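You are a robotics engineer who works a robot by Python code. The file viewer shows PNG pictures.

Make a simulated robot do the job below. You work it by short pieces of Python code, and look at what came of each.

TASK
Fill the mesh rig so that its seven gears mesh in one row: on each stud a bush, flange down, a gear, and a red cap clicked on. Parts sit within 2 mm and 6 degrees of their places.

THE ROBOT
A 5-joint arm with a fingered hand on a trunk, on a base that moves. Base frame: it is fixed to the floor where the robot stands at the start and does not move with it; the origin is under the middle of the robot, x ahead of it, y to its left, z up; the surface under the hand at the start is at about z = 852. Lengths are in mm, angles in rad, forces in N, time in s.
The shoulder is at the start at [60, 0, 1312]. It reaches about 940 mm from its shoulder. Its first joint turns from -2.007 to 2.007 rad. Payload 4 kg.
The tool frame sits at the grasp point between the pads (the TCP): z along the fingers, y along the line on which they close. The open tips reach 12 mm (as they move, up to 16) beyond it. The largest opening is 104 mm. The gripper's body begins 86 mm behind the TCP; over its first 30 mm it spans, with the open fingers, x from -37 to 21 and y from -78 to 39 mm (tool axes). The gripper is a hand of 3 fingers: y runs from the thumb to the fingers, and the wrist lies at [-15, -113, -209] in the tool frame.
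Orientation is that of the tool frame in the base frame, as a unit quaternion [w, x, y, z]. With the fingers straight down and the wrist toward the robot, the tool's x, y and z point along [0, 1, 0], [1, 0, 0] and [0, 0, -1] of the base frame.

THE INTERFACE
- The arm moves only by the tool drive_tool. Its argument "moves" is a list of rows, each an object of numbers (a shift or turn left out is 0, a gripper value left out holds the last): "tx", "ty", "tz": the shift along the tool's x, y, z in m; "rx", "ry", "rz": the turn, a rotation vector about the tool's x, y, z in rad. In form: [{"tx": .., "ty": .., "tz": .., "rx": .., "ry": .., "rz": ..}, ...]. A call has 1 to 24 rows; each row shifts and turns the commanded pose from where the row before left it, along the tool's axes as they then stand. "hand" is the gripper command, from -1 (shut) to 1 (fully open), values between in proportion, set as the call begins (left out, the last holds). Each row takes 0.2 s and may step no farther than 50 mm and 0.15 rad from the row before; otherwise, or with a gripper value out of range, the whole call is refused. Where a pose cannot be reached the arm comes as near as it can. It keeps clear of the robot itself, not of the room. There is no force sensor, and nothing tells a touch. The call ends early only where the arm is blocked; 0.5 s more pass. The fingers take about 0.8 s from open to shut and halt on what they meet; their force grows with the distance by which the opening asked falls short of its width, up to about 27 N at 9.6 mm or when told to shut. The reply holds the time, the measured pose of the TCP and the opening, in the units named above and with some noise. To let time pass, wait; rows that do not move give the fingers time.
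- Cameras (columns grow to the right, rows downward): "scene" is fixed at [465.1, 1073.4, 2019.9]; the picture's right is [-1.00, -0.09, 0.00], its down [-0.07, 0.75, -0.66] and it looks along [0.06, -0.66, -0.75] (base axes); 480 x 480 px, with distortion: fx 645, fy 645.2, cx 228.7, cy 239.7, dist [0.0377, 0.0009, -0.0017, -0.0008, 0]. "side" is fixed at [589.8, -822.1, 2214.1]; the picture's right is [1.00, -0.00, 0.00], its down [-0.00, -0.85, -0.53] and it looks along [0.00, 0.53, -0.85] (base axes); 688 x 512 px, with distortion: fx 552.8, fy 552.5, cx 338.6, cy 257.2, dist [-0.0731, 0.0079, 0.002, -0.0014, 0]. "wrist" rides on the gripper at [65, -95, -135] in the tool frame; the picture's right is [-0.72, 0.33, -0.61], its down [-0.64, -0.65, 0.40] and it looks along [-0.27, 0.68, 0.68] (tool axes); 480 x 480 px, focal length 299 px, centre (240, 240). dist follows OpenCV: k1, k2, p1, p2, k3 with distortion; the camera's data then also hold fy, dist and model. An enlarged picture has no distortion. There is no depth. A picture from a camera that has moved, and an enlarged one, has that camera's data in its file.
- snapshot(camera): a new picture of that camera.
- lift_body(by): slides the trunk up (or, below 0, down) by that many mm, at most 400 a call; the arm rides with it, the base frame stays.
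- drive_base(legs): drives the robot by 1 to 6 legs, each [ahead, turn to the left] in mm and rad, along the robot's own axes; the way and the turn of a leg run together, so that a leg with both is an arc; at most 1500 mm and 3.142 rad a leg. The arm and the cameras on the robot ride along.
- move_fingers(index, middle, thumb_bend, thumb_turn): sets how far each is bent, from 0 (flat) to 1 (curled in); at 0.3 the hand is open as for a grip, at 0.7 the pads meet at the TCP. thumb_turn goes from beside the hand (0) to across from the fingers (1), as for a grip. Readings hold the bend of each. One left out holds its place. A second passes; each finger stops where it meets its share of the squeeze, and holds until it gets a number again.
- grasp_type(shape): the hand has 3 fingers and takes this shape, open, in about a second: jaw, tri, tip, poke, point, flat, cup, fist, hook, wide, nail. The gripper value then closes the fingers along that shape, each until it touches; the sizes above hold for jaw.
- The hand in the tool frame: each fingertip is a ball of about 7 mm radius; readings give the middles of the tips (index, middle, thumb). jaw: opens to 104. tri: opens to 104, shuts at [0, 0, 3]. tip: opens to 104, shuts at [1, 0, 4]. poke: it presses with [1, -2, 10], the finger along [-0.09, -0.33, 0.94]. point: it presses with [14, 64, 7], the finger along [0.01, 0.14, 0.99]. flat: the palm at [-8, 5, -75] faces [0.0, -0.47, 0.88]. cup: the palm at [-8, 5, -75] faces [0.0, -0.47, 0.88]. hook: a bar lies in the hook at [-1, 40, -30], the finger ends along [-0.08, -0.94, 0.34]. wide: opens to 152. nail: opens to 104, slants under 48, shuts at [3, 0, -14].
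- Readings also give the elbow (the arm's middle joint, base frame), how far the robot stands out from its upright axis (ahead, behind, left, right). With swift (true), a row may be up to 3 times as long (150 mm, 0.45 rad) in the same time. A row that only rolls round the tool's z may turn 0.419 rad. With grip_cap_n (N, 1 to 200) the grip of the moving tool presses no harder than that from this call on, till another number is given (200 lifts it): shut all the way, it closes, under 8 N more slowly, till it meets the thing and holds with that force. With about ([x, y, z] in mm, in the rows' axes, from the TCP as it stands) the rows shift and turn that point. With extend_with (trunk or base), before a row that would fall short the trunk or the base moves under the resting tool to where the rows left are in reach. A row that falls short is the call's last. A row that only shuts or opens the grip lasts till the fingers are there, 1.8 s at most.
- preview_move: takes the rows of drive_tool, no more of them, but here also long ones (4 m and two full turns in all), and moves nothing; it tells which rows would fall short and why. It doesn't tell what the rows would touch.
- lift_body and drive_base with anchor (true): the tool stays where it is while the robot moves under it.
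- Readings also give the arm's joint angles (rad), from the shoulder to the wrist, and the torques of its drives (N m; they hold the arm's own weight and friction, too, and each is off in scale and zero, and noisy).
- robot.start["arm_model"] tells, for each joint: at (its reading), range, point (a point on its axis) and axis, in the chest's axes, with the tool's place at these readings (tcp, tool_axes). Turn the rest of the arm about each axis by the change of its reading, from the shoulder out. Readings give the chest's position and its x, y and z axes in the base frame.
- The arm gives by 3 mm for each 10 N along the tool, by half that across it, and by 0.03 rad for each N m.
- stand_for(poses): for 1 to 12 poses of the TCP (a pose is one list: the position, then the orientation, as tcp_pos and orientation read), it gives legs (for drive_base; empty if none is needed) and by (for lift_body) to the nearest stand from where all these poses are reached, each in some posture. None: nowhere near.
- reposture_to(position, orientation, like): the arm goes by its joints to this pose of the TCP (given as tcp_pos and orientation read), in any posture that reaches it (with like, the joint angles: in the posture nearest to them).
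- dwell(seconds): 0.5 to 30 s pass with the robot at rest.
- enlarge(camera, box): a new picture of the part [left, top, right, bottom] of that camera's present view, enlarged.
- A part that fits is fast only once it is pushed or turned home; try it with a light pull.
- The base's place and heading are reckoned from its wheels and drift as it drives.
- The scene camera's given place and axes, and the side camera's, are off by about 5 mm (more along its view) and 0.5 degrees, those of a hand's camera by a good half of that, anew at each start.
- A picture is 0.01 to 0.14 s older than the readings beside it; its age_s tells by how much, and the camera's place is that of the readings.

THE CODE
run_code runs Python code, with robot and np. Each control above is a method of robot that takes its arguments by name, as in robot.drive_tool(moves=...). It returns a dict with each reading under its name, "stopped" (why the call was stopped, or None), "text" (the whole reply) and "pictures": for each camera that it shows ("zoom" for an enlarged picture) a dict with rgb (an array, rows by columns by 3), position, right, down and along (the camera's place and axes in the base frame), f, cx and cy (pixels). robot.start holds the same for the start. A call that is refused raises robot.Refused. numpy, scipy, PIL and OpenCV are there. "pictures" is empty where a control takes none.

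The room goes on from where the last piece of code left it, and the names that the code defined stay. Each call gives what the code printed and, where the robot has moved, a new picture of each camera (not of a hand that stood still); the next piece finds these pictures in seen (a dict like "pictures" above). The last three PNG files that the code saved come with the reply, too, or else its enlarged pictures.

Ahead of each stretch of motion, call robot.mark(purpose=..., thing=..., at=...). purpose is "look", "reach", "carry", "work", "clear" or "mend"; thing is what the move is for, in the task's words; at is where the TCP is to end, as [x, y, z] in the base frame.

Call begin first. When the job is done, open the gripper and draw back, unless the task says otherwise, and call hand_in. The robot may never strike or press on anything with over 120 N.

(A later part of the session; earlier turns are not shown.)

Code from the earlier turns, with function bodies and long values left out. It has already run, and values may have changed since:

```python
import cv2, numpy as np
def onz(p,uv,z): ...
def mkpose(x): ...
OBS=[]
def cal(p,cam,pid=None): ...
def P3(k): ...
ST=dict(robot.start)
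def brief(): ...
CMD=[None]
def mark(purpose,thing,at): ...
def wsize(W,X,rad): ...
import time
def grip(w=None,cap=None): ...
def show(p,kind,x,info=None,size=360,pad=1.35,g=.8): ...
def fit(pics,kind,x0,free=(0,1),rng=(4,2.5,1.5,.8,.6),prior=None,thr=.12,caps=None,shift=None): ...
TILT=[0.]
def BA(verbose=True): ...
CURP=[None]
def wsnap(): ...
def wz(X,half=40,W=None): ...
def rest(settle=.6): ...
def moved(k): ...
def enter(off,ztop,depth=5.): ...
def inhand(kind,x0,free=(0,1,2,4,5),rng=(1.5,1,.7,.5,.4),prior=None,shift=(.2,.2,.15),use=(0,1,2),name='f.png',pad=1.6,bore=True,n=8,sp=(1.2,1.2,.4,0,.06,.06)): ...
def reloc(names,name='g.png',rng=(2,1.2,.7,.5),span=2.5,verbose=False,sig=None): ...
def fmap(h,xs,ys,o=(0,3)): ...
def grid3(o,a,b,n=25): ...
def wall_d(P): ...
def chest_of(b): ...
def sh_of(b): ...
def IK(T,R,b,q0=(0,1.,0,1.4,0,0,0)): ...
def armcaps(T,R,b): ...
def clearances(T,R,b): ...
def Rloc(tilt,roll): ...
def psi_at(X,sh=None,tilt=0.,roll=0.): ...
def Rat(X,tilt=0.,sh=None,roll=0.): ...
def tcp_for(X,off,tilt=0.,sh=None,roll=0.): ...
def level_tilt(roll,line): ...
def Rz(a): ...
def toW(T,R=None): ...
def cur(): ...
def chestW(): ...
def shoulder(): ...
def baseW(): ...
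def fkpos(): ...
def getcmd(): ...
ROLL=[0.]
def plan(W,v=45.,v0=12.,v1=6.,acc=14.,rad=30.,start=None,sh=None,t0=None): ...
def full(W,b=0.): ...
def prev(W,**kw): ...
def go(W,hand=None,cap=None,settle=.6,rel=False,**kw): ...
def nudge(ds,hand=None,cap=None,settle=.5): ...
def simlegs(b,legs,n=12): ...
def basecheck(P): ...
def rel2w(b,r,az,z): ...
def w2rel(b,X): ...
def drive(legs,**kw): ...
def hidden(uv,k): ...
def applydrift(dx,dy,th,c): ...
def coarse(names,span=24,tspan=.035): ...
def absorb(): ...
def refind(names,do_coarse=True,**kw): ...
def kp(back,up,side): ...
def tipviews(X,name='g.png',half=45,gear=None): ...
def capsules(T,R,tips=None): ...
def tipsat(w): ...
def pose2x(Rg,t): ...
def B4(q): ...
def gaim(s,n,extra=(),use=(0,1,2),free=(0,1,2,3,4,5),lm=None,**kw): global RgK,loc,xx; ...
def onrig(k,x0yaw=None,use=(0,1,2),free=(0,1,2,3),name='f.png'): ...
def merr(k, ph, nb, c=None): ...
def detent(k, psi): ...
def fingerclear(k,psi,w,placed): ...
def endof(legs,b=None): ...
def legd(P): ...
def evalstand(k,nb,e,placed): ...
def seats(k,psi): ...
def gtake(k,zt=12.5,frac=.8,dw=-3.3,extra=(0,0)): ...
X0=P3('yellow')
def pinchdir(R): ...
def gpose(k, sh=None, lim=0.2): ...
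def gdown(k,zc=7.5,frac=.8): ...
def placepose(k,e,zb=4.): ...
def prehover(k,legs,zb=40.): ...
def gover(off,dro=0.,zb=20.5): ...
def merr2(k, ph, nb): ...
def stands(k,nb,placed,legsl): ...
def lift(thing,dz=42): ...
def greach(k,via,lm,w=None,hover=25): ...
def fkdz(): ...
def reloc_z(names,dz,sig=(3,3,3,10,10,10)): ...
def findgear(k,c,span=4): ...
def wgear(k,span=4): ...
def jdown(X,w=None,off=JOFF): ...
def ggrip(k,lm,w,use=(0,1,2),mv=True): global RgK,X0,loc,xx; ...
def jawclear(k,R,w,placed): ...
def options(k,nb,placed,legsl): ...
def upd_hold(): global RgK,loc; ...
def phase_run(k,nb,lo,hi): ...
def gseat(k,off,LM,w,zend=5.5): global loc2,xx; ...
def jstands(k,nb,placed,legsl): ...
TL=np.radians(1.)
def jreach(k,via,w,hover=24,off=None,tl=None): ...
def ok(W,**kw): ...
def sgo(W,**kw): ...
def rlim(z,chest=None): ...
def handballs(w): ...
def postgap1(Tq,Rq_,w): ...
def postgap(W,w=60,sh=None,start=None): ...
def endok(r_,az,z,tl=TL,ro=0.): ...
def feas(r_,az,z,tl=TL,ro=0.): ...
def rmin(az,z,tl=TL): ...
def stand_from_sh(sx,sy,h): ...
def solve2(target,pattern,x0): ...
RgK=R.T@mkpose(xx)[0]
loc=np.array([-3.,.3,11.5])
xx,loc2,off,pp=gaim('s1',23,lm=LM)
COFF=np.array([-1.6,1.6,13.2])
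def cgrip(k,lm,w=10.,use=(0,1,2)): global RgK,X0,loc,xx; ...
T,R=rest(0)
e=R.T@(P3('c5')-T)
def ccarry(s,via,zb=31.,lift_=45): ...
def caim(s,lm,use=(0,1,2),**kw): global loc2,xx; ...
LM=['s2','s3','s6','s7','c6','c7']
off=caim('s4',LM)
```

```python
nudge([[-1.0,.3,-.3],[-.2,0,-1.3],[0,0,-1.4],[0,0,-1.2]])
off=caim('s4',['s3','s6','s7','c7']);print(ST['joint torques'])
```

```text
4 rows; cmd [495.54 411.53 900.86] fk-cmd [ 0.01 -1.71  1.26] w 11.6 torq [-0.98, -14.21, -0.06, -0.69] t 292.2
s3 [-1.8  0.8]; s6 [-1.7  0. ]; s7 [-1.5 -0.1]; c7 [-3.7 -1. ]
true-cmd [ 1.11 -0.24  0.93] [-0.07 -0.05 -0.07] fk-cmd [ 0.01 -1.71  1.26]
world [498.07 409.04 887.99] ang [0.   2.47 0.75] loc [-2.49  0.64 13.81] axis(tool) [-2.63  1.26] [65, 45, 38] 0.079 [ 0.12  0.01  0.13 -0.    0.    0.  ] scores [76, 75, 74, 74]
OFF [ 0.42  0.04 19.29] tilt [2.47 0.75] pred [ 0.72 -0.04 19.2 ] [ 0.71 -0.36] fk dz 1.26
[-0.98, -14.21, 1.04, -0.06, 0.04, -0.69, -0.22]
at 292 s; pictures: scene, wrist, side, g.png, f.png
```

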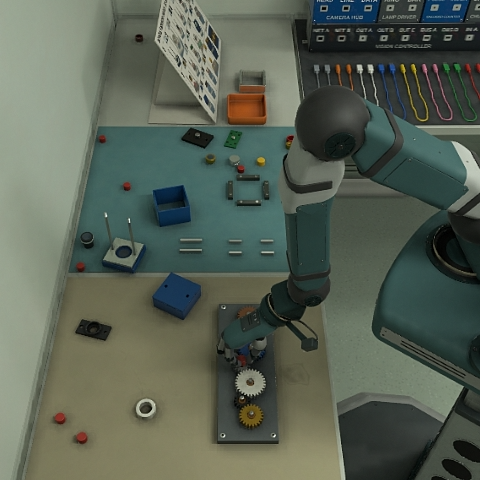

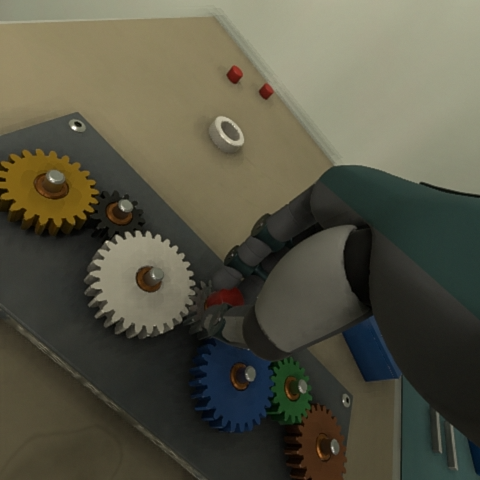

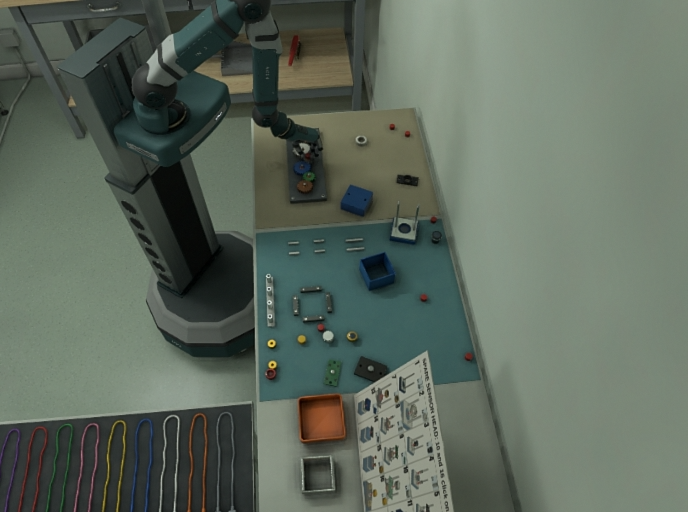

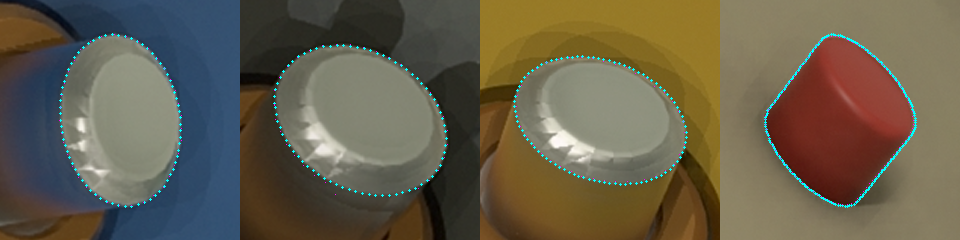

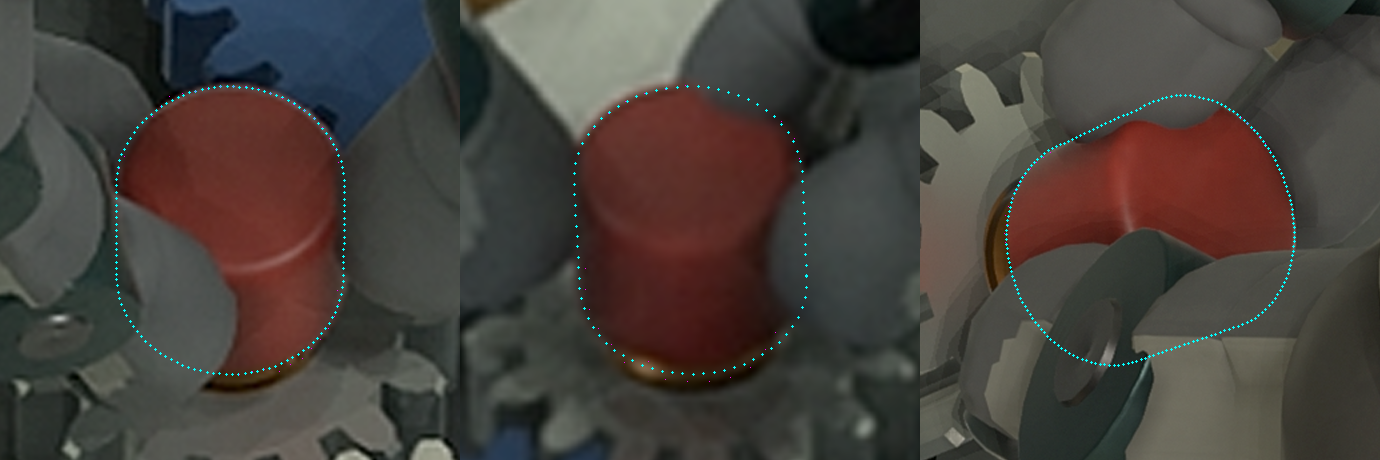

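```python
T,R=rest(0);mark('work','red cap',T-[0,0,2.5])
nudge([[0,0,-2.],[0,0,-2.],[0,0,-1.6],[0,0,-1.]])
def reloc_auto(lm):
    dz=fkdz()
    if abs(dz)>1.5: return reloc_z(lm,dz-.3)
    reloc(lm);return rest(0)
def caim(s,lm,use=(0,1,2),zg=None,**kw):
    global xx,loc2
    T,R=reloc_auto(lm);x0=pose2x(R@RgK,T+R@loc);x0[3]=0
    if zg is not None: x0[:3]=P3(s)+[0,0,zg];x0[4:]=0
    xx,loc2,ax,pp=inhand('cap',x0,use=use,**kw)
    off=xx[:3]-P3(s);print('OFF',off,'tilt',np.degrees(xx[4:]),'pred',(T+R@loc)-P3(s),'true-cmd',T-CMD[0][0],'fk dz',round(fkdz(),2),'torq',ST['joint torques'][1],ST['joint torques'][3],ST['joint torques'][5])
    return off
off=caim('s4',['s3','s6','s7','c7'],zg=17.5,sp=(.6,.6,1.,0,.03,.03))
```

```text
4 rows; cmd [495.54 411.53 894.26] fk-cmd [ 0.69 -0.72  2.36] w 9.4 torq [-0.55, -13.45, 1.26, -0.16] t 293.5
s3 [-0.9 -0.1]; s6 [-0.8  0.1]; s7 [-0.7  0.2]; c7 [-1.7 -0.6]
true-cmd [ 1.   -0.01 -0.18] [-0.11 -0.04 -0.08] fk-cmd [ 0.69 -0.72  0.3 ]
world [496.94 408.56 885.36] ang [ 0.   -2.9   2.47] loc [-2.41 -1.82  7.31] axis(tool) [2.25 4.15] [73, 56, 61] 0.096 [-0.15 -0.29  0.09 -0.17 -0.2   0.08] scores [99, 99, 99, 99]
OFF [-0.7  -0.44 16.65] tilt [-2.9   2.47] pred [ 2.14 -0.04 10.11] true-cmd [ 2.52 -0.24 -1.55] fk dz 2.36 torq -13.45 1.26 -0.16
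at 294 s; pictures: scene, wrist, side, g.png, f.png
```

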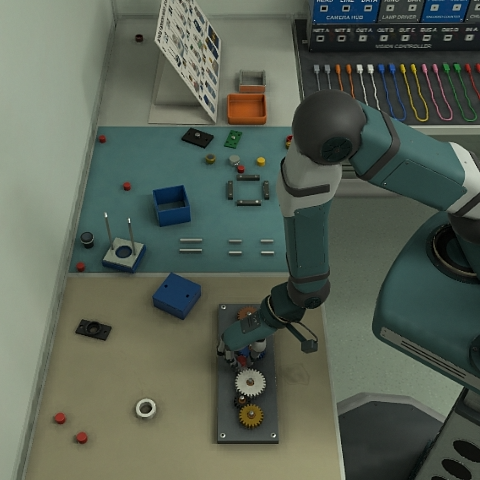

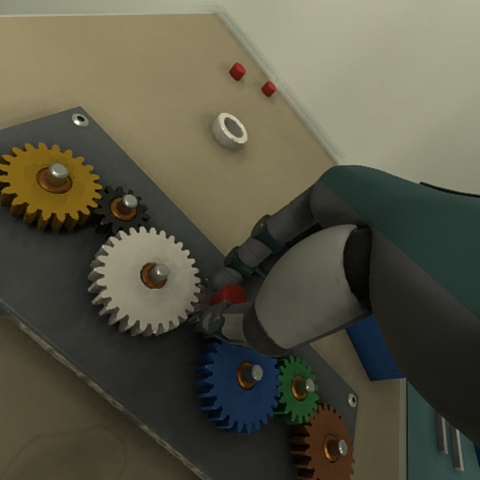

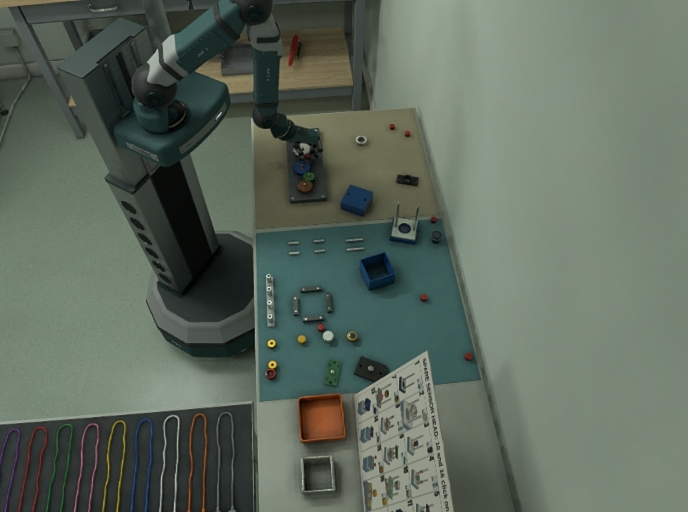

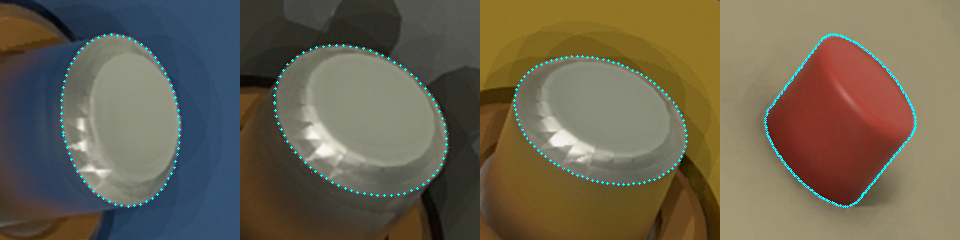

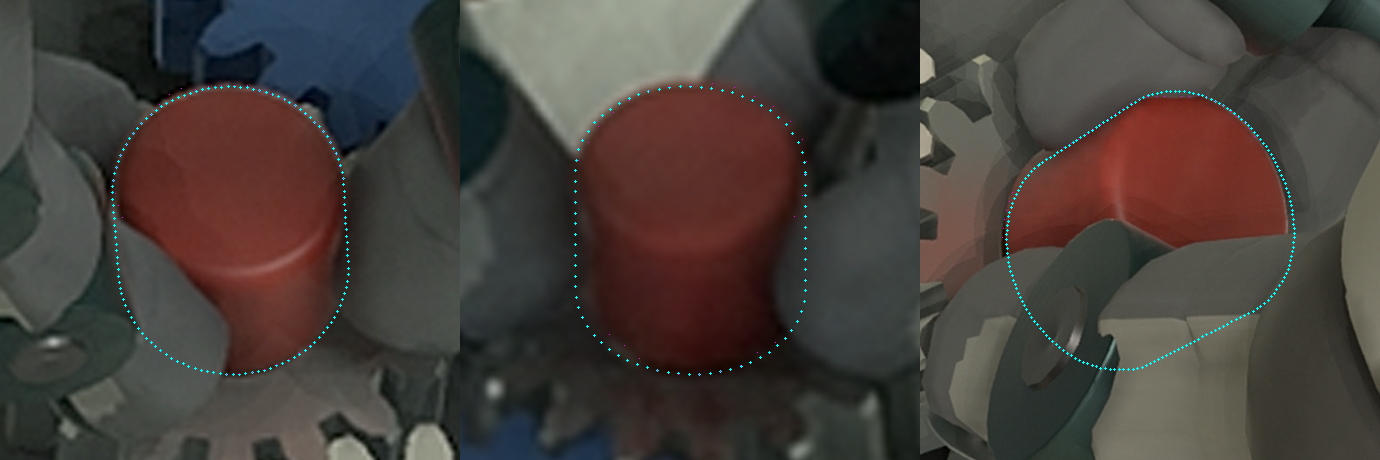

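```python
def reloc_z(names,dz,sig=(3,3,3,10,10,10)):
    T0,R0=CMD[0];CMD[0]=(T0+[0,0,dz],R0);old=CURP[0];CURP[0]=None
    OBS[:]=[o for o in OBS if not(o[0]=='wrist' and o[1]==old and old is not None)]
    reloc(names,sig=sig,rng=(3,2,1.2,.7,.5),span=3)
    pid=CURP[0];Ta=rest(0)[0];CMD[0]=(T0,R0)
    OBS[:]=[(o[0],o[1],o[2]-[0,0,dz])+tuple(o[3:]) if (o[0]=='wrist' and o[1]==pid) else o for o in OBS]
    BA(False);T,R=rest(0);print('check',T-Ta)
    return T,R
off=caim('s4',['s3','s6','s7','c7'],zg=17.,sp=(.6,.6,1.,0,.03,.03),name='a.png');upd_hold()
mark('work','red cap',CMD[0][0]+[0,0,7])
nudge([[0,0,2.],[0,0,2.5],[0,0,2.]])
off=caim('s4',['s3','s6','s7','c7'],zg=19.,sp=(.6,.6,2.5,0,.03,.03),n=14)
```

```text
s3 [-0.9 -0.1]; s6 [-0.8  0.1]; s7 [-0.7  0.2]; c7 [-1.7 -0.6]
true-cmd [ 1.   -0.01 -0.18] [-0.11 -0.04 -0.08] fk-cmd [ 0.69 -0.72  0.3 ]
check [ 0.    0.   -0.01]
world [498.2  409.09 885.82] ang [ 0.    1.09 -2.56] loc [-2.72  0.88 10.32] axis(tool) [-0.54 -1.62] [75, 56, 56] 0.073 [ 0.11 -0.    0.12 -0.   -0.   -0.  ] scores [114, 114, 114, 114]
OFF [ 0.56  0.09 17.12] tilt [ 1.09 -2.56] pred [ 0.62  0.19 13.54] true-cmd [ 1.   -0.01  1.87] fk dz 2.36 torq -13.45 1.26 -0.16
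3 rows; cmd [495.54 411.53 900.76] fk-cmd [-0.37 -1.    0.18] w 11.3 torq [-0.86, -14.41, 0.61, -0.67] t 294.7
s3 [ 0.3 -0.1]; s6 [0.5 0.3]; s7 [0.5 0.4]; c7 [ 0.6 -0.2]
true-cmd [-0.05 -0.13 -0.45] [-0.06 -0.02 -0.08] fk-cmd [-0.37 -1.    0.18]
world [497.77 409.47 889.45] ang [ 0.    4.79 -1.62] loc [-2.38  1.61 10.89] axis(tool) [-4.33 -1.57] [68, 50, 52] 0.076 [ 0.16  0.05  0.17 -0.01  0.02  0.02] scores [97, 97, 97, 97]
OFF [ 0.12  0.47 20.73] tilt [ 4.79 -1.62] pred [-0.52 -0.02 21.29] true-cmd [-0.05 -0.13 -0.45] fk dz 0.18 torq -14.41 0.61 -0.67
at 295 s; pictures: scene, wrist, side, a.png, g.png, f.png
```

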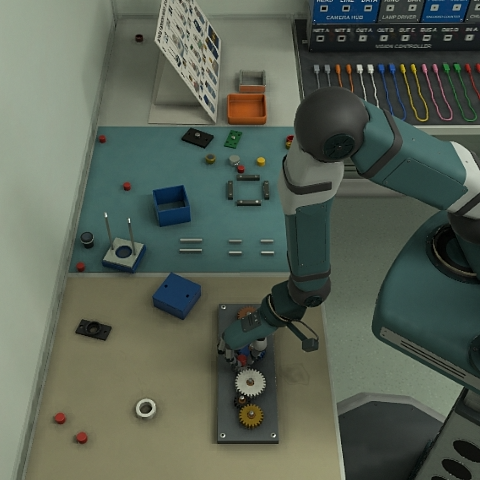

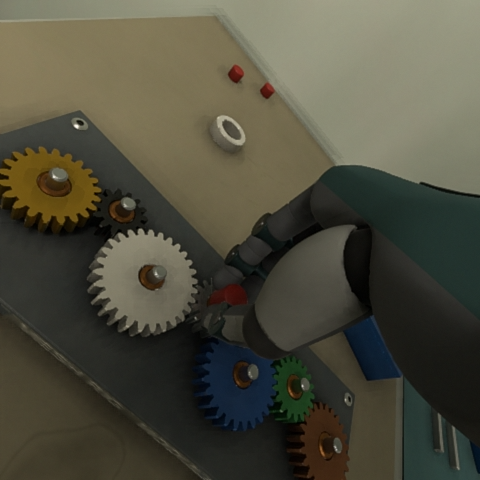

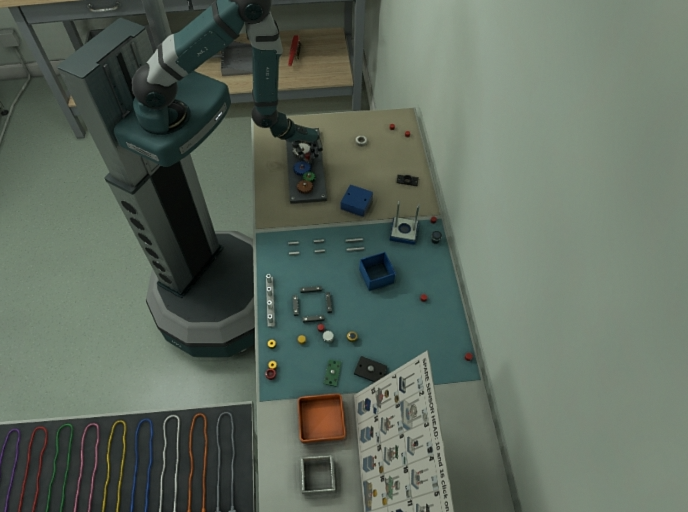

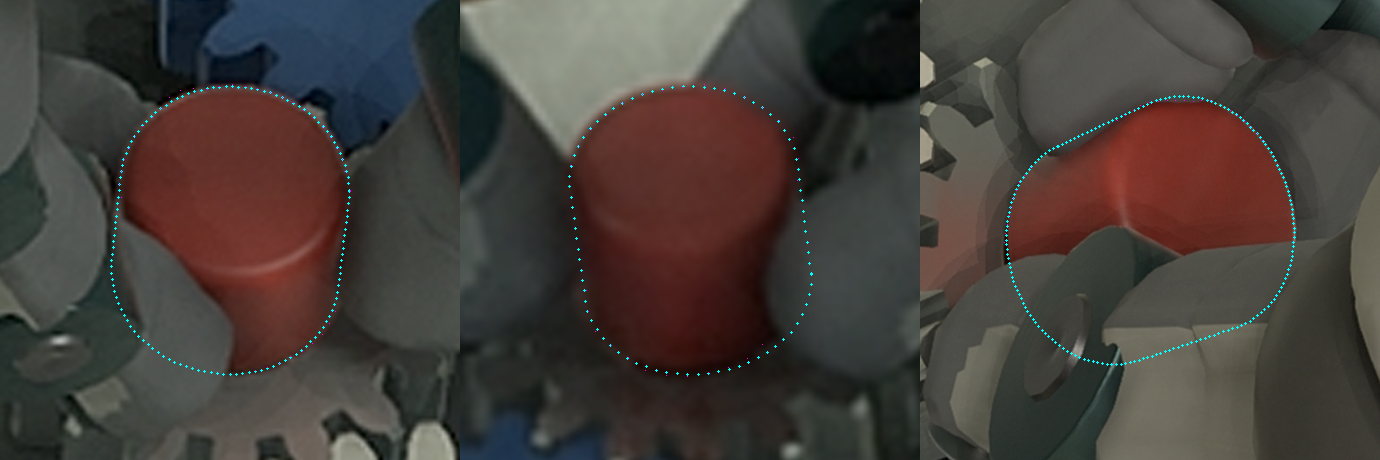

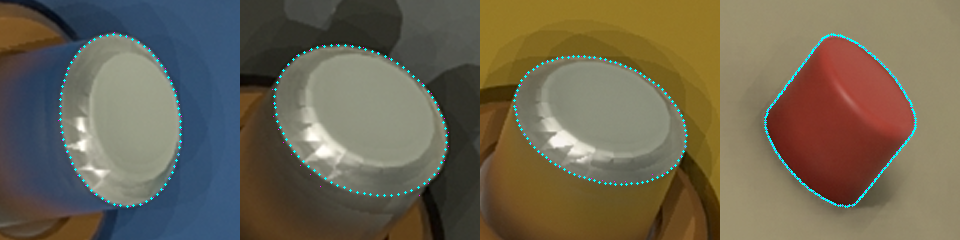

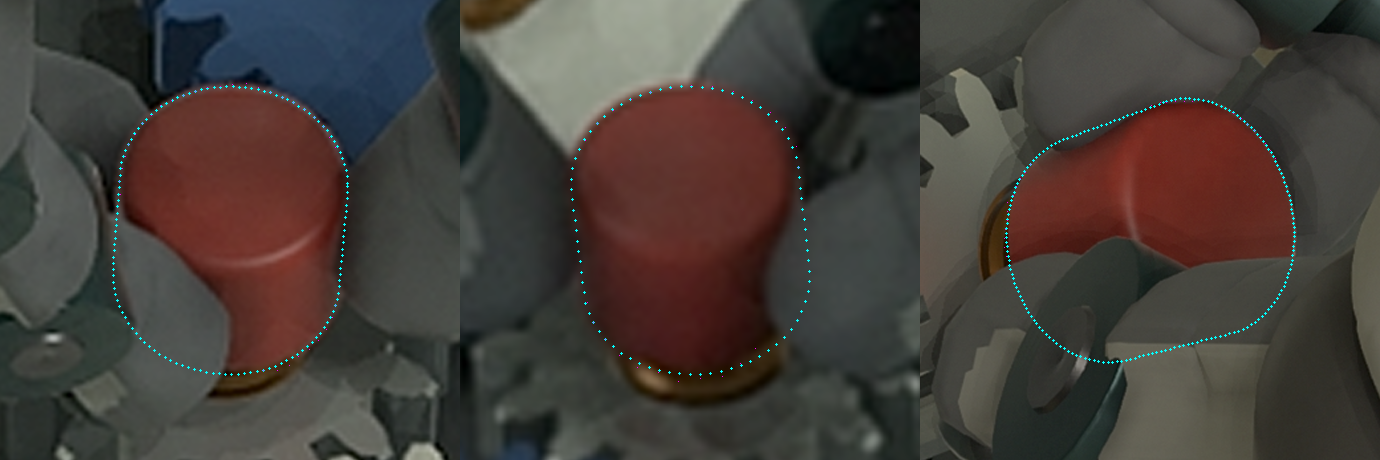

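```python
mark('mend','red cap',CMD[0][0]+[0,0,11])
grip(22)
loc=np.array([-2.4,1.,14.5]);RgK=rest(0)[1].T
off=caim('s4',['s3','s6','s7','c7'],zg=17.,sp=(.6,.6,1.,0,.03,.03),name='a.png')
grip(10);time.sleep(.2)
off=caim('s4',['s3','s6','s7','c7'],zg=17.,sp=(.6,.6,1.,0,.03,.03));upd_hold()
```

```text
grip w 22.5 [0.62, 0.61, 0.61, 1.0] [[5.9, 17.1, 4.2], [-10.8, 18.0, 4.6], [-0.1, -19.4, 3.5]] t 295.9 None
s3 [ 0.5 -0.2]; s6 [0.7 0.2]; s7 [0.8 0.3]; c7 [ 1.1 -0.2]
true-cmd [-0.26 -0.04 -0.47] [-0.03 -0.01 -0.09] fk-cmd [-0.43 -1.    0.21]
world [497.87 408.86 886.08] ang [ 0.    0.09 -0.53] loc [-3.12  1.7  14.24] axis(tool) [0.01 0.49] [115, 83, 104] 0.086 [ 0.17  0.01  0.19  0.03  0.   -0.01] scores [162, 162, 162, 162]
OFF [ 0.21 -0.13 17.36] tilt [ 0.09 -0.53] pred [-0.62  0.43 17.08] true-cmd [-0.26 -0.04 -0.47] fk dz 0.21 torq -14.34 0.49 -0.83
grip w 15.2 [0.67, 0.66, 0.64, 1.0] [[5.8, 11.7, 2.8], [-11.3, 12.5, 3.7], [-0.4, -13.3, 2.1]] t 297.0 None
s3 [ 0.5 -0.2]; s6 [0.7 0.2]; s7 [0.7 0.3]; c7 [ 1.1 -0.2]
true-cmd [-0.24 -0.04 -0.47] [-0.03 -0.01 -0.09] fk-cmd [-0.43 -1.    0.21]
world [497.98 409.21 886.67] ang [ 0.    2.03 -0.06] loc [-2.81  1.87 13.66] axis(tool) [-1.98  0.53] [62, 51, 65] 0.082 [ 0.14  0.02  0.12  0.03  0.01 -0.02] scores [99, 99, 99, 99]
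OFF [ 0.31  0.23 17.93] tilt [ 2.03 -0.06] pred [-0.61  0.43 17.07] true-cmd [-0.24 -0.04 -0.47] fk dz 0.21 torq -14.5 1.04 -0.81
at 297 s; pictures: scene, wrist, side, a.png, g.png, f.png
```

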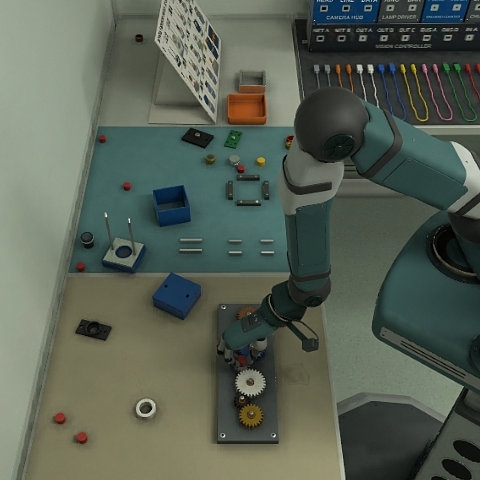

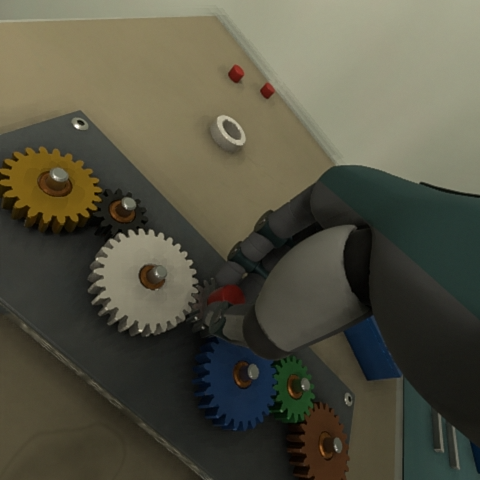

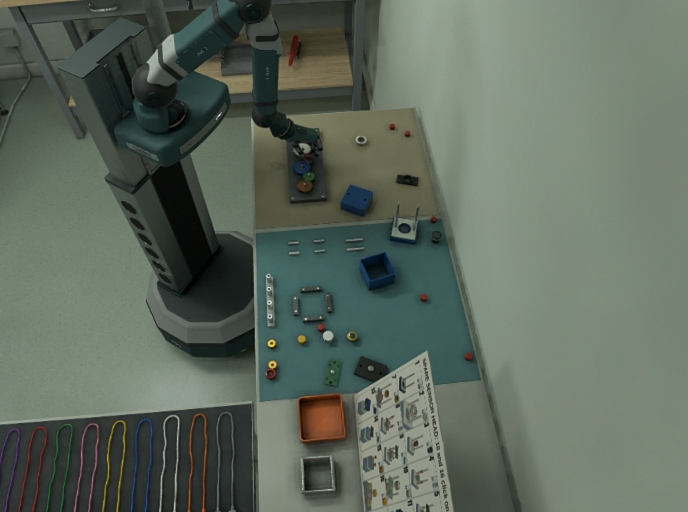

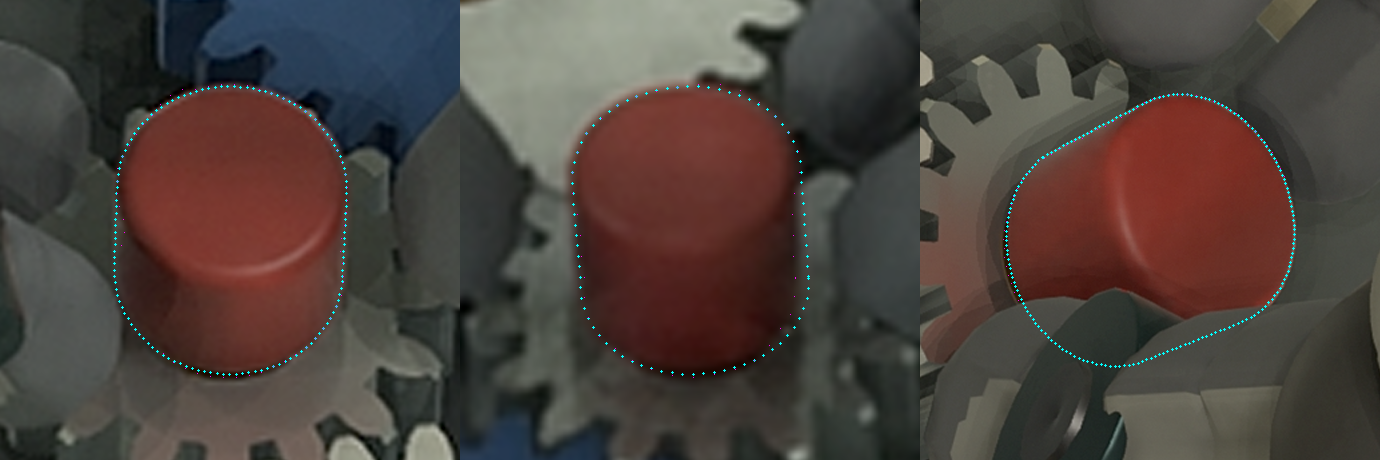

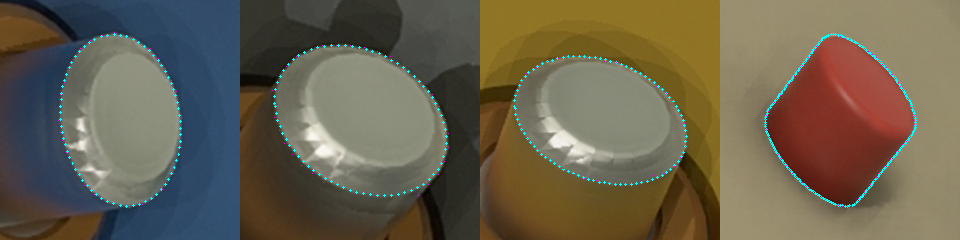

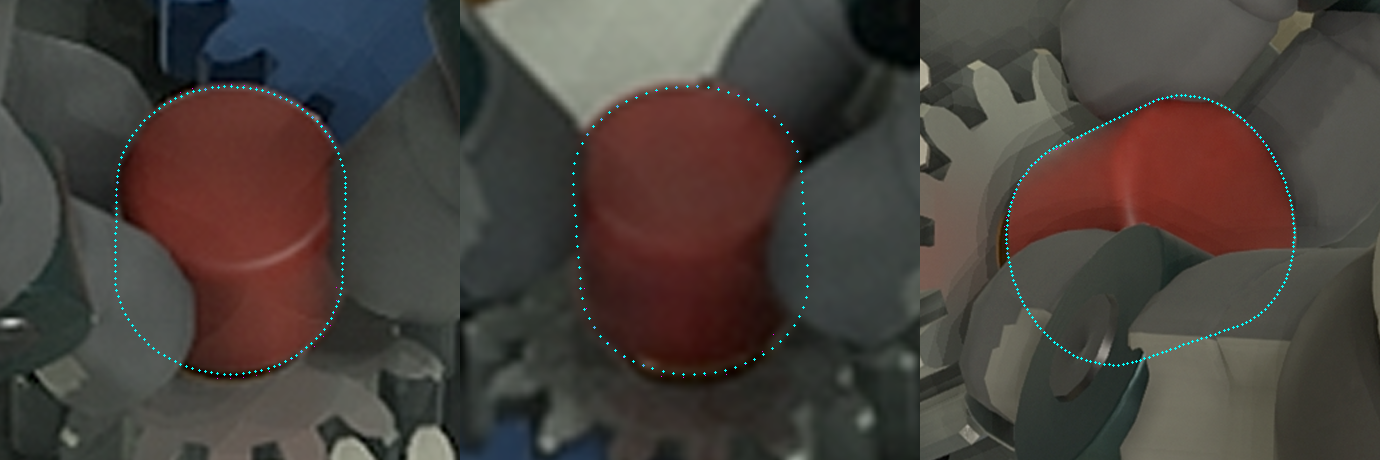

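```python
nudge([[0,0,3],[0,0,4.5],[0,0,2.5],[-.2,-.1,-1.5],[0,0,-2.5],[0,0,-2.5],[0,0,-1.5]])
off=caim('s4',['s3','s6','s7','c7'],sp=(.6,.6,2.,0,.03,.03),n=12);upd_hold()
```

```text
7 rows; cmd [495.34 411.43 902.76] fk-cmd [ 0.54 -0.75  1.29] w 14.9 torq [-0.75, -14.36, 0.83, -0.81] t 298.9
s3 [-0.6  0.2]; s6 [-0.5 -0. ]; s7 [-0.3 -0. ]; c7 [-1.1 -0.7]
true-cmd [ 0.32 -0.01  0.28] [-0.03 -0.02 -0.07] fk-cmd [ 0.54 -0.75  1.29]
world [497.99 409.42 889.53] ang [0.   2.98 0.44] loc [-2.45  1.6  13.54] axis(tool) [-3.03  0.81] [61, 52, 49] 0.074 [0.17 0.02 0.18 0.   0.01 0.  ] scores [88, 88, 88, 88]
OFF [ 0.33  0.44 20.79] tilt [2.98 0.44] pred [ 0.68  0.15 20.68] true-cmd [ 0.32 -0.01  0.28] fk dz 1.29 torq -14.36 0.83 -0.81
at 299 s; pictures: scene, wrist, side, g.png, f.png
```

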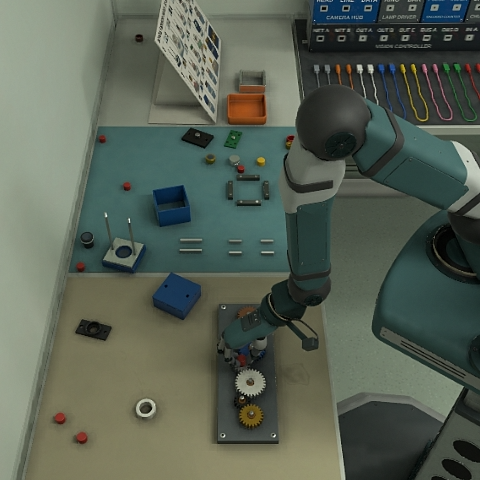

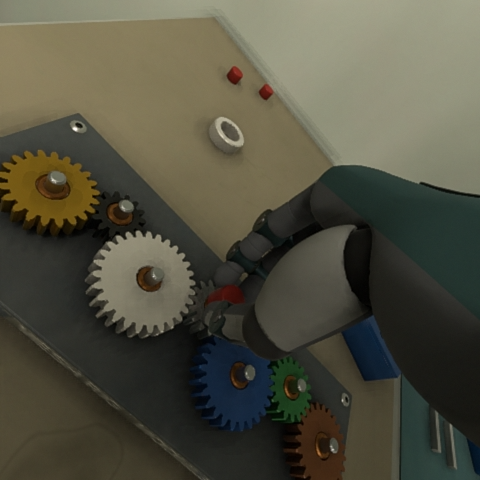

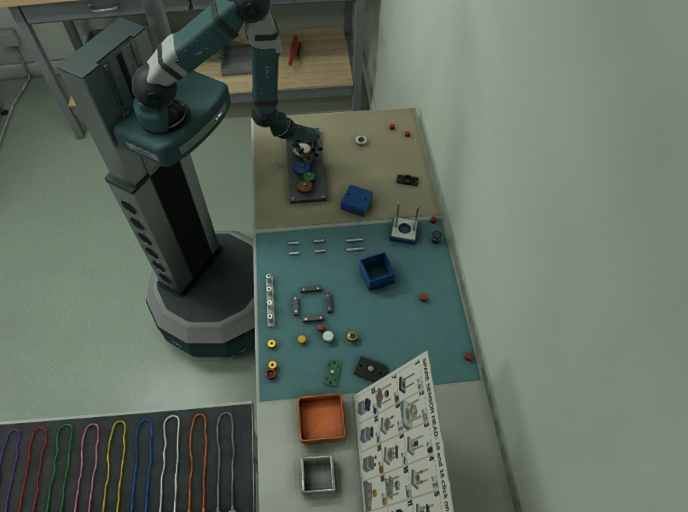

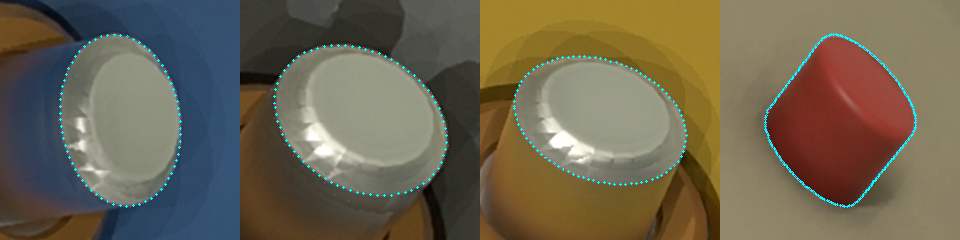

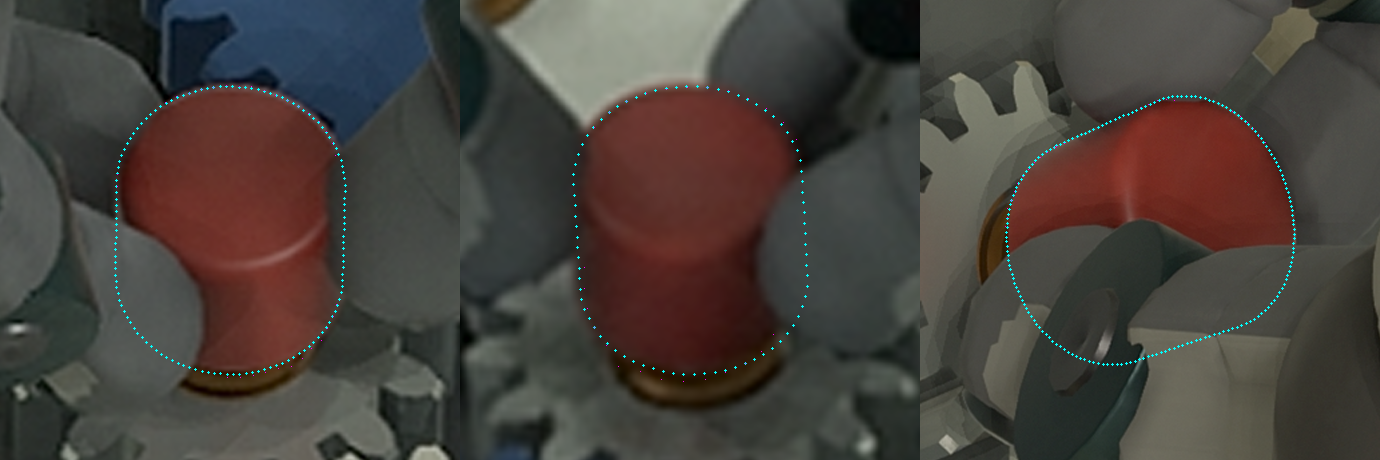

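```python
mark('work','red cap',CMD[0][0]-[0,0,4])
nudge([[0,0,-1.],[0,0,-2.2],[0,0,-2.5],[0,0,-2.5],[0,0,-2.]],hand=3.)
print(ST['fingertips'],ST['stopped'])
off=caim('s4',['s3','s6','s7','c7'],zg=16.5,sp=(.6,.6,1.2,0,.03,.03),n=12)
```

```text
5 rows; cmd [495.34 411.43 892.56] fk-cmd [-0.07  0.07  4.82] w 11.4 torq [1.78, -12.23, 0.72, -0.08] t 300.2
[[7.6, 9.8, 2.6], [-10.9, 12.7, 2.7], [1.9, -12.5, 2.3]] None
s3 [ 0.3 -0.9]; s6 [ 0.5 -0.4]; s7 [ 0.6 -0.2]; c7 [-1.6 -1.7]
true-cmd [-0.03  0.56 -0.47] [-0.24 -0.04 -0.11] fk-cmd [-0.07  0.07  0.3 ]
check [ 0.01  0.   -0.01]
world [498.11 409.3  884.81] ang [ 0.    4.12 -0.06] loc [-3.23  1.88 11.83] axis(tool) [-4.05  0.28] [55, 55, 41] 0.067 [ 0.    0.02  0.08 -0.08 -0.    0.06] scores [86, 85, 85, 85]
OFF [ 0.44  0.31 16.07] tilt [ 4.12 -0.06] pred [ 0.03  1.02 14.35] true-cmd [-0.02  0.56  4.03] fk dz 4.82 torq -12.23 0.72 -0.08
at 300 s; pictures: scene, wrist, side, g.png, f.png
```

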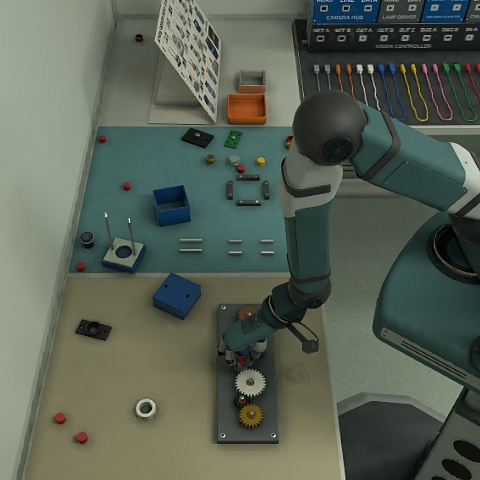

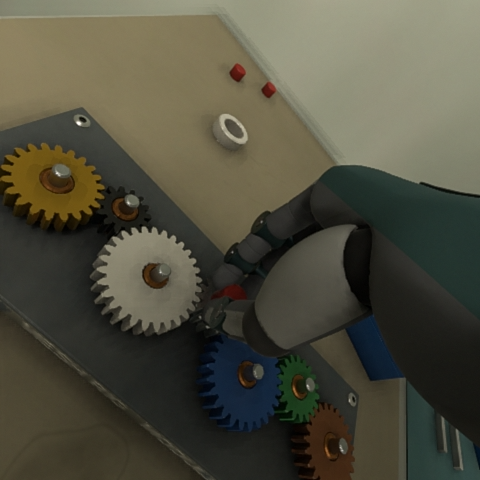

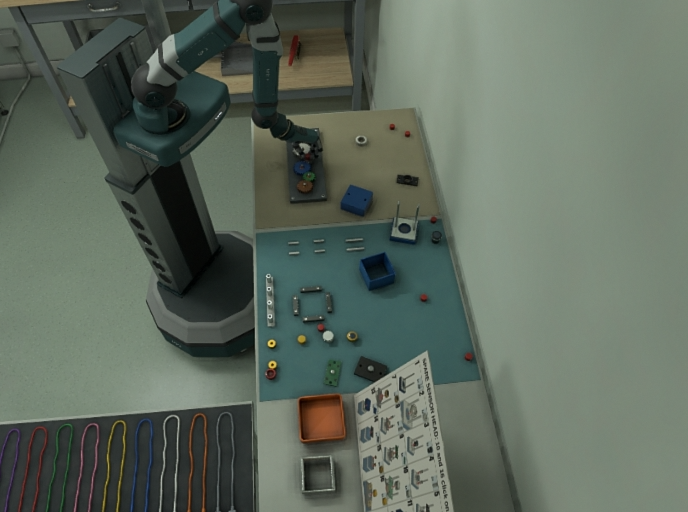

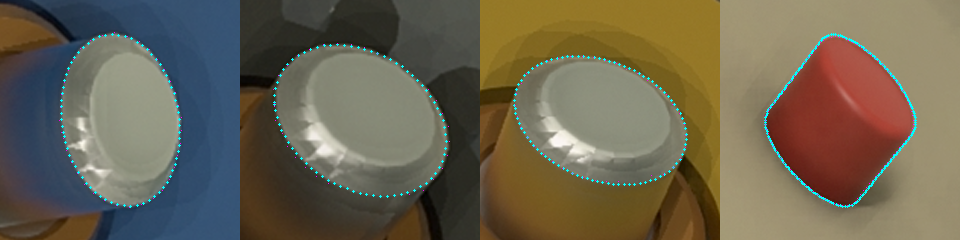

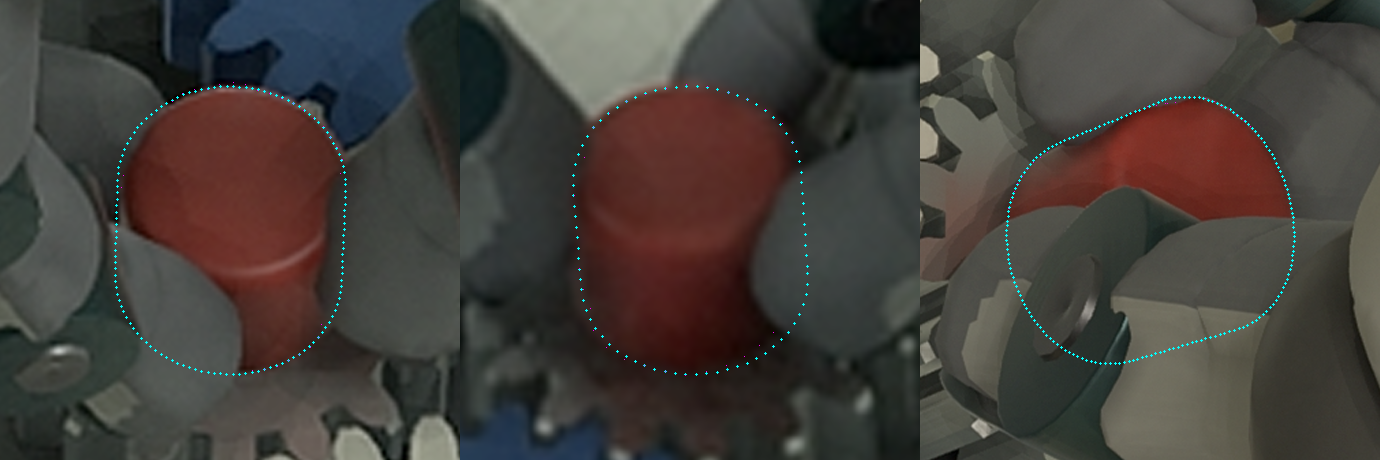

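```python
upd_hold()
mark('work','red cap',CMD[0][0]+[0,0,8])
nudge([[0,0,2.],[0,0,2.2],[0,0,2.],[0,0,1.8]],hand=10.)
print(ST['fingertips'],ST['stopped'])
off=caim('s4',['s3','s6','s7','c7'],zg=18.,sp=(.6,.6,2.2,0,.03,.03),n=14)
```

```text
4 rows; cmd [495.34 411.43 900.56] fk-cmd [-0.16  0.04 -1.1 ] w 13.3 torq [-0.3, -16.54, -0.25, -1.42] t 301.4
[[6.1, 11.0, 3.1], [-10.9, 12.7, 2.7], [1.5, -12.9, 1.9]] None
s3 [ 0.3 -1.3]; s6 [0.9 0. ]; s7 [0.8 0.3]; c7 [ 3.6 -0.5]
true-cmd [ 0.42  0.42 -1.39] [ 0.02  0.01 -0.21] fk-cmd [-0.16  0.04 -1.1 ]
world [498.   408.94 884.85] ang [ 0.    0.63 -0.22] loc [-3.33  1.31 14.34] axis(tool) [-0.56  0.63] [53, 52, 46] 0.062 [ 0.07 -0.02  0.12 -0.04 -0.02  0.03] scores [87, 87, 85, 85]
OFF [ 0.34 -0.04 16.09] tilt [ 0.63 -0.22] pred [ 0.83  0.16 18.61] true-cmd [ 0.42  0.42 -1.39] fk dz -1.1 torq -16.54 -0.25 -1.42
at 301 s; pictures: scene, wrist, side, g.png, f.png
```

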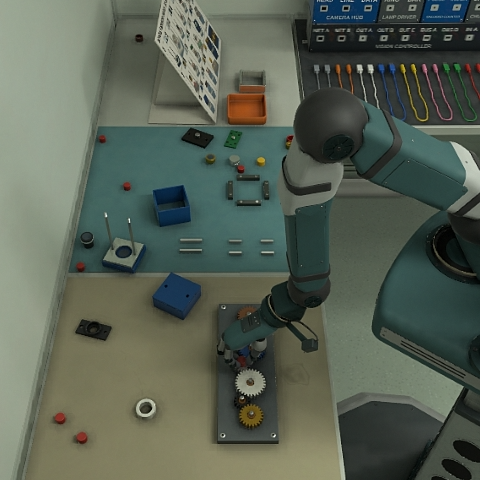

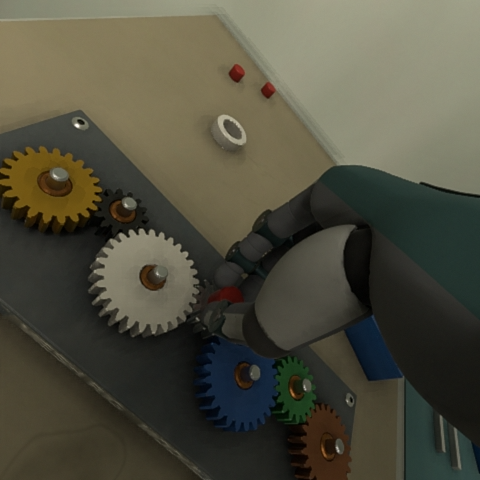

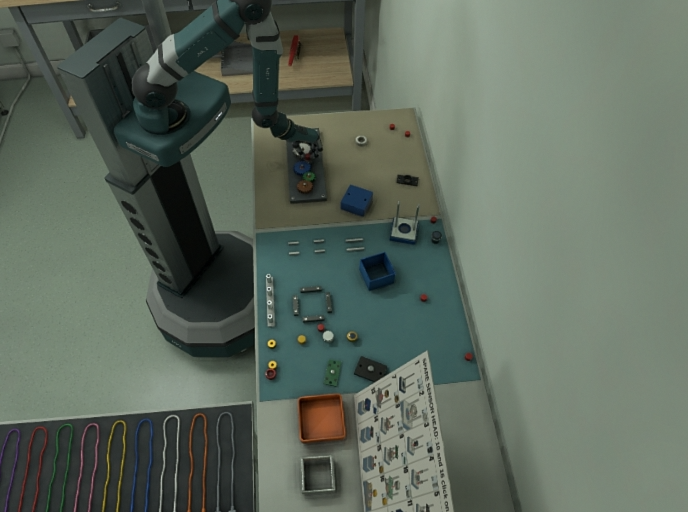

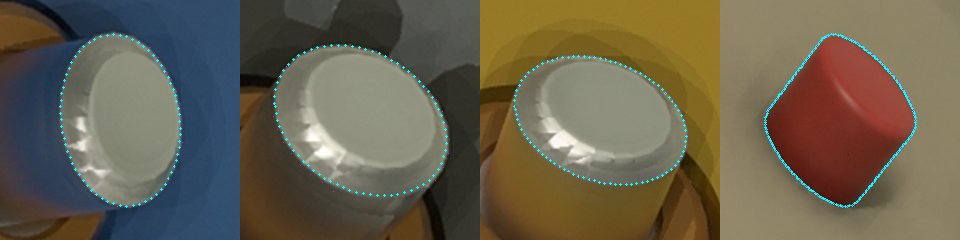

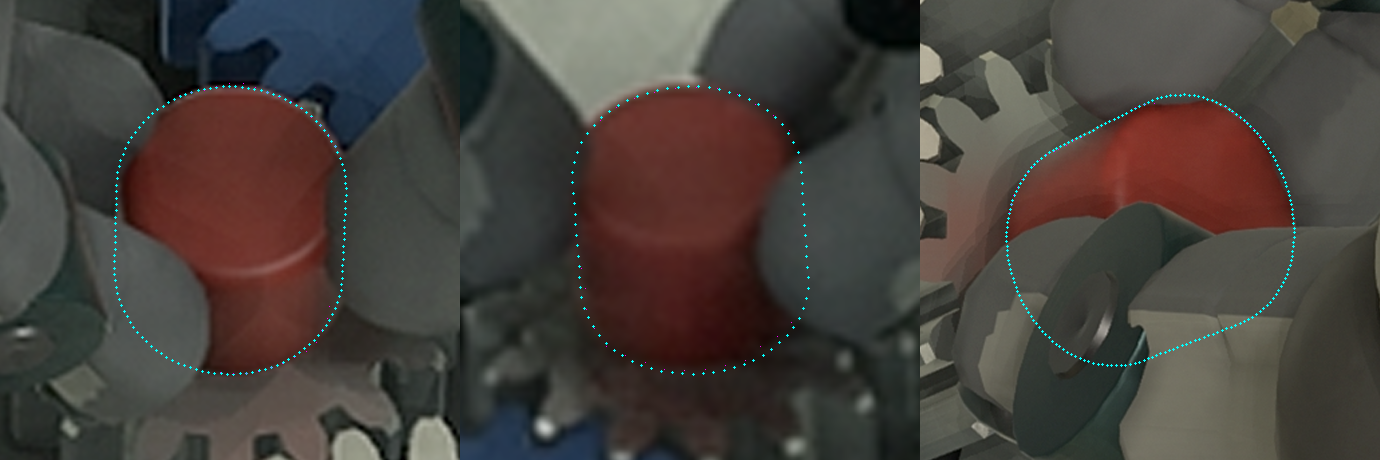

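```python
CAPPED={'s4':off.copy()}
def cleave(dz=26):
    T,R=rest(0);mark('clear','red cap',T+[0,0,dz]);grip(27)
    sgo([CMD[0][0]+[0,0,dz]],v0=8,v1=14,settle=0.)
def creach(k,via,tl=TL,hover=20,w=30):
    H=tcp_for(P3(k),COFF,tl,None,0.)+[0,0,hover]
    last=np.array(via[-1][:2]) if len(via) else CMD[0][0][:2];u=(last-H[:2])/np.linalg.norm(last-H[:2])
    mark('reach','red cap',H-[0,0,hover])
    sgo([np.r_[v,tl,0] for v in via]+[np.r_[H+np.r_[9*u,19],tl,0],np.r_[H,tl,0]],hand=w,v0=14,rad=55)
def wcap(k,span=8):
    T,R=rest(0);W_=wsnap();X=P3(k);Xc=X+[0,0,7]
    p=cal(wz(Xc,wsize(cal(W_,'wrist',CURP[0]),Xc,22+span),W_),'wrist',CURP[0])
    im=p['rgb'].astype(float);m=(im[...,0]>1.7*im[...,1])&(im[...,0]>1.7*im[...,2])&(im[...,0]>35)
    v,u=np.nonzero(m);c=onz(p,np.array([u.mean(),v.mean()]),X[2]+8);c=np.ravel(c)
    x,info=fit(p,'cap',np.r_[c[:2],X[2]],caps=capsules(T,R))[:2]
    show(p,'cap',x,info).save('a.png');print('wrist sees',k,x[:3]-X,'blob',c[:2]-X[:2]);return x
cleave()
creach('c7',[[560,445,934],[700,535,925]],w=31)
x=wcap('c7');d=P3('c7')-x[:3]
print(fkdz())
```

```text
grip w 26.4 [0.6, 0.6, 0.6, 1.0] [[7.2, 20.1, 3.7], [-11.7, 21.3, 3.2], [-0.4, -20.4, 3.6]] t 302.4 None
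2 rows: every row is in reach
2 rows; cmd [495.34 411.43 926.56] read-cmd [ 0.01  0.19 -0.26] fk-cmd [-0.98 -0.05 -0.88] w 27.0 t 303.2
11 rows: every row is in reach
11 rows; cmd [780.86 580.37 885.33] read-cmd [ 0.83  0.52 -0.13] fk-cmd [0.12 0.17 0.94] w 30.9 t 305.8
wrist sees c7 [-2.72 -0.65  0.  ] blob [-3.02  0.99]
0.9441598615624116
at 306 s; pictures: scene, wrist, side, a.png
```

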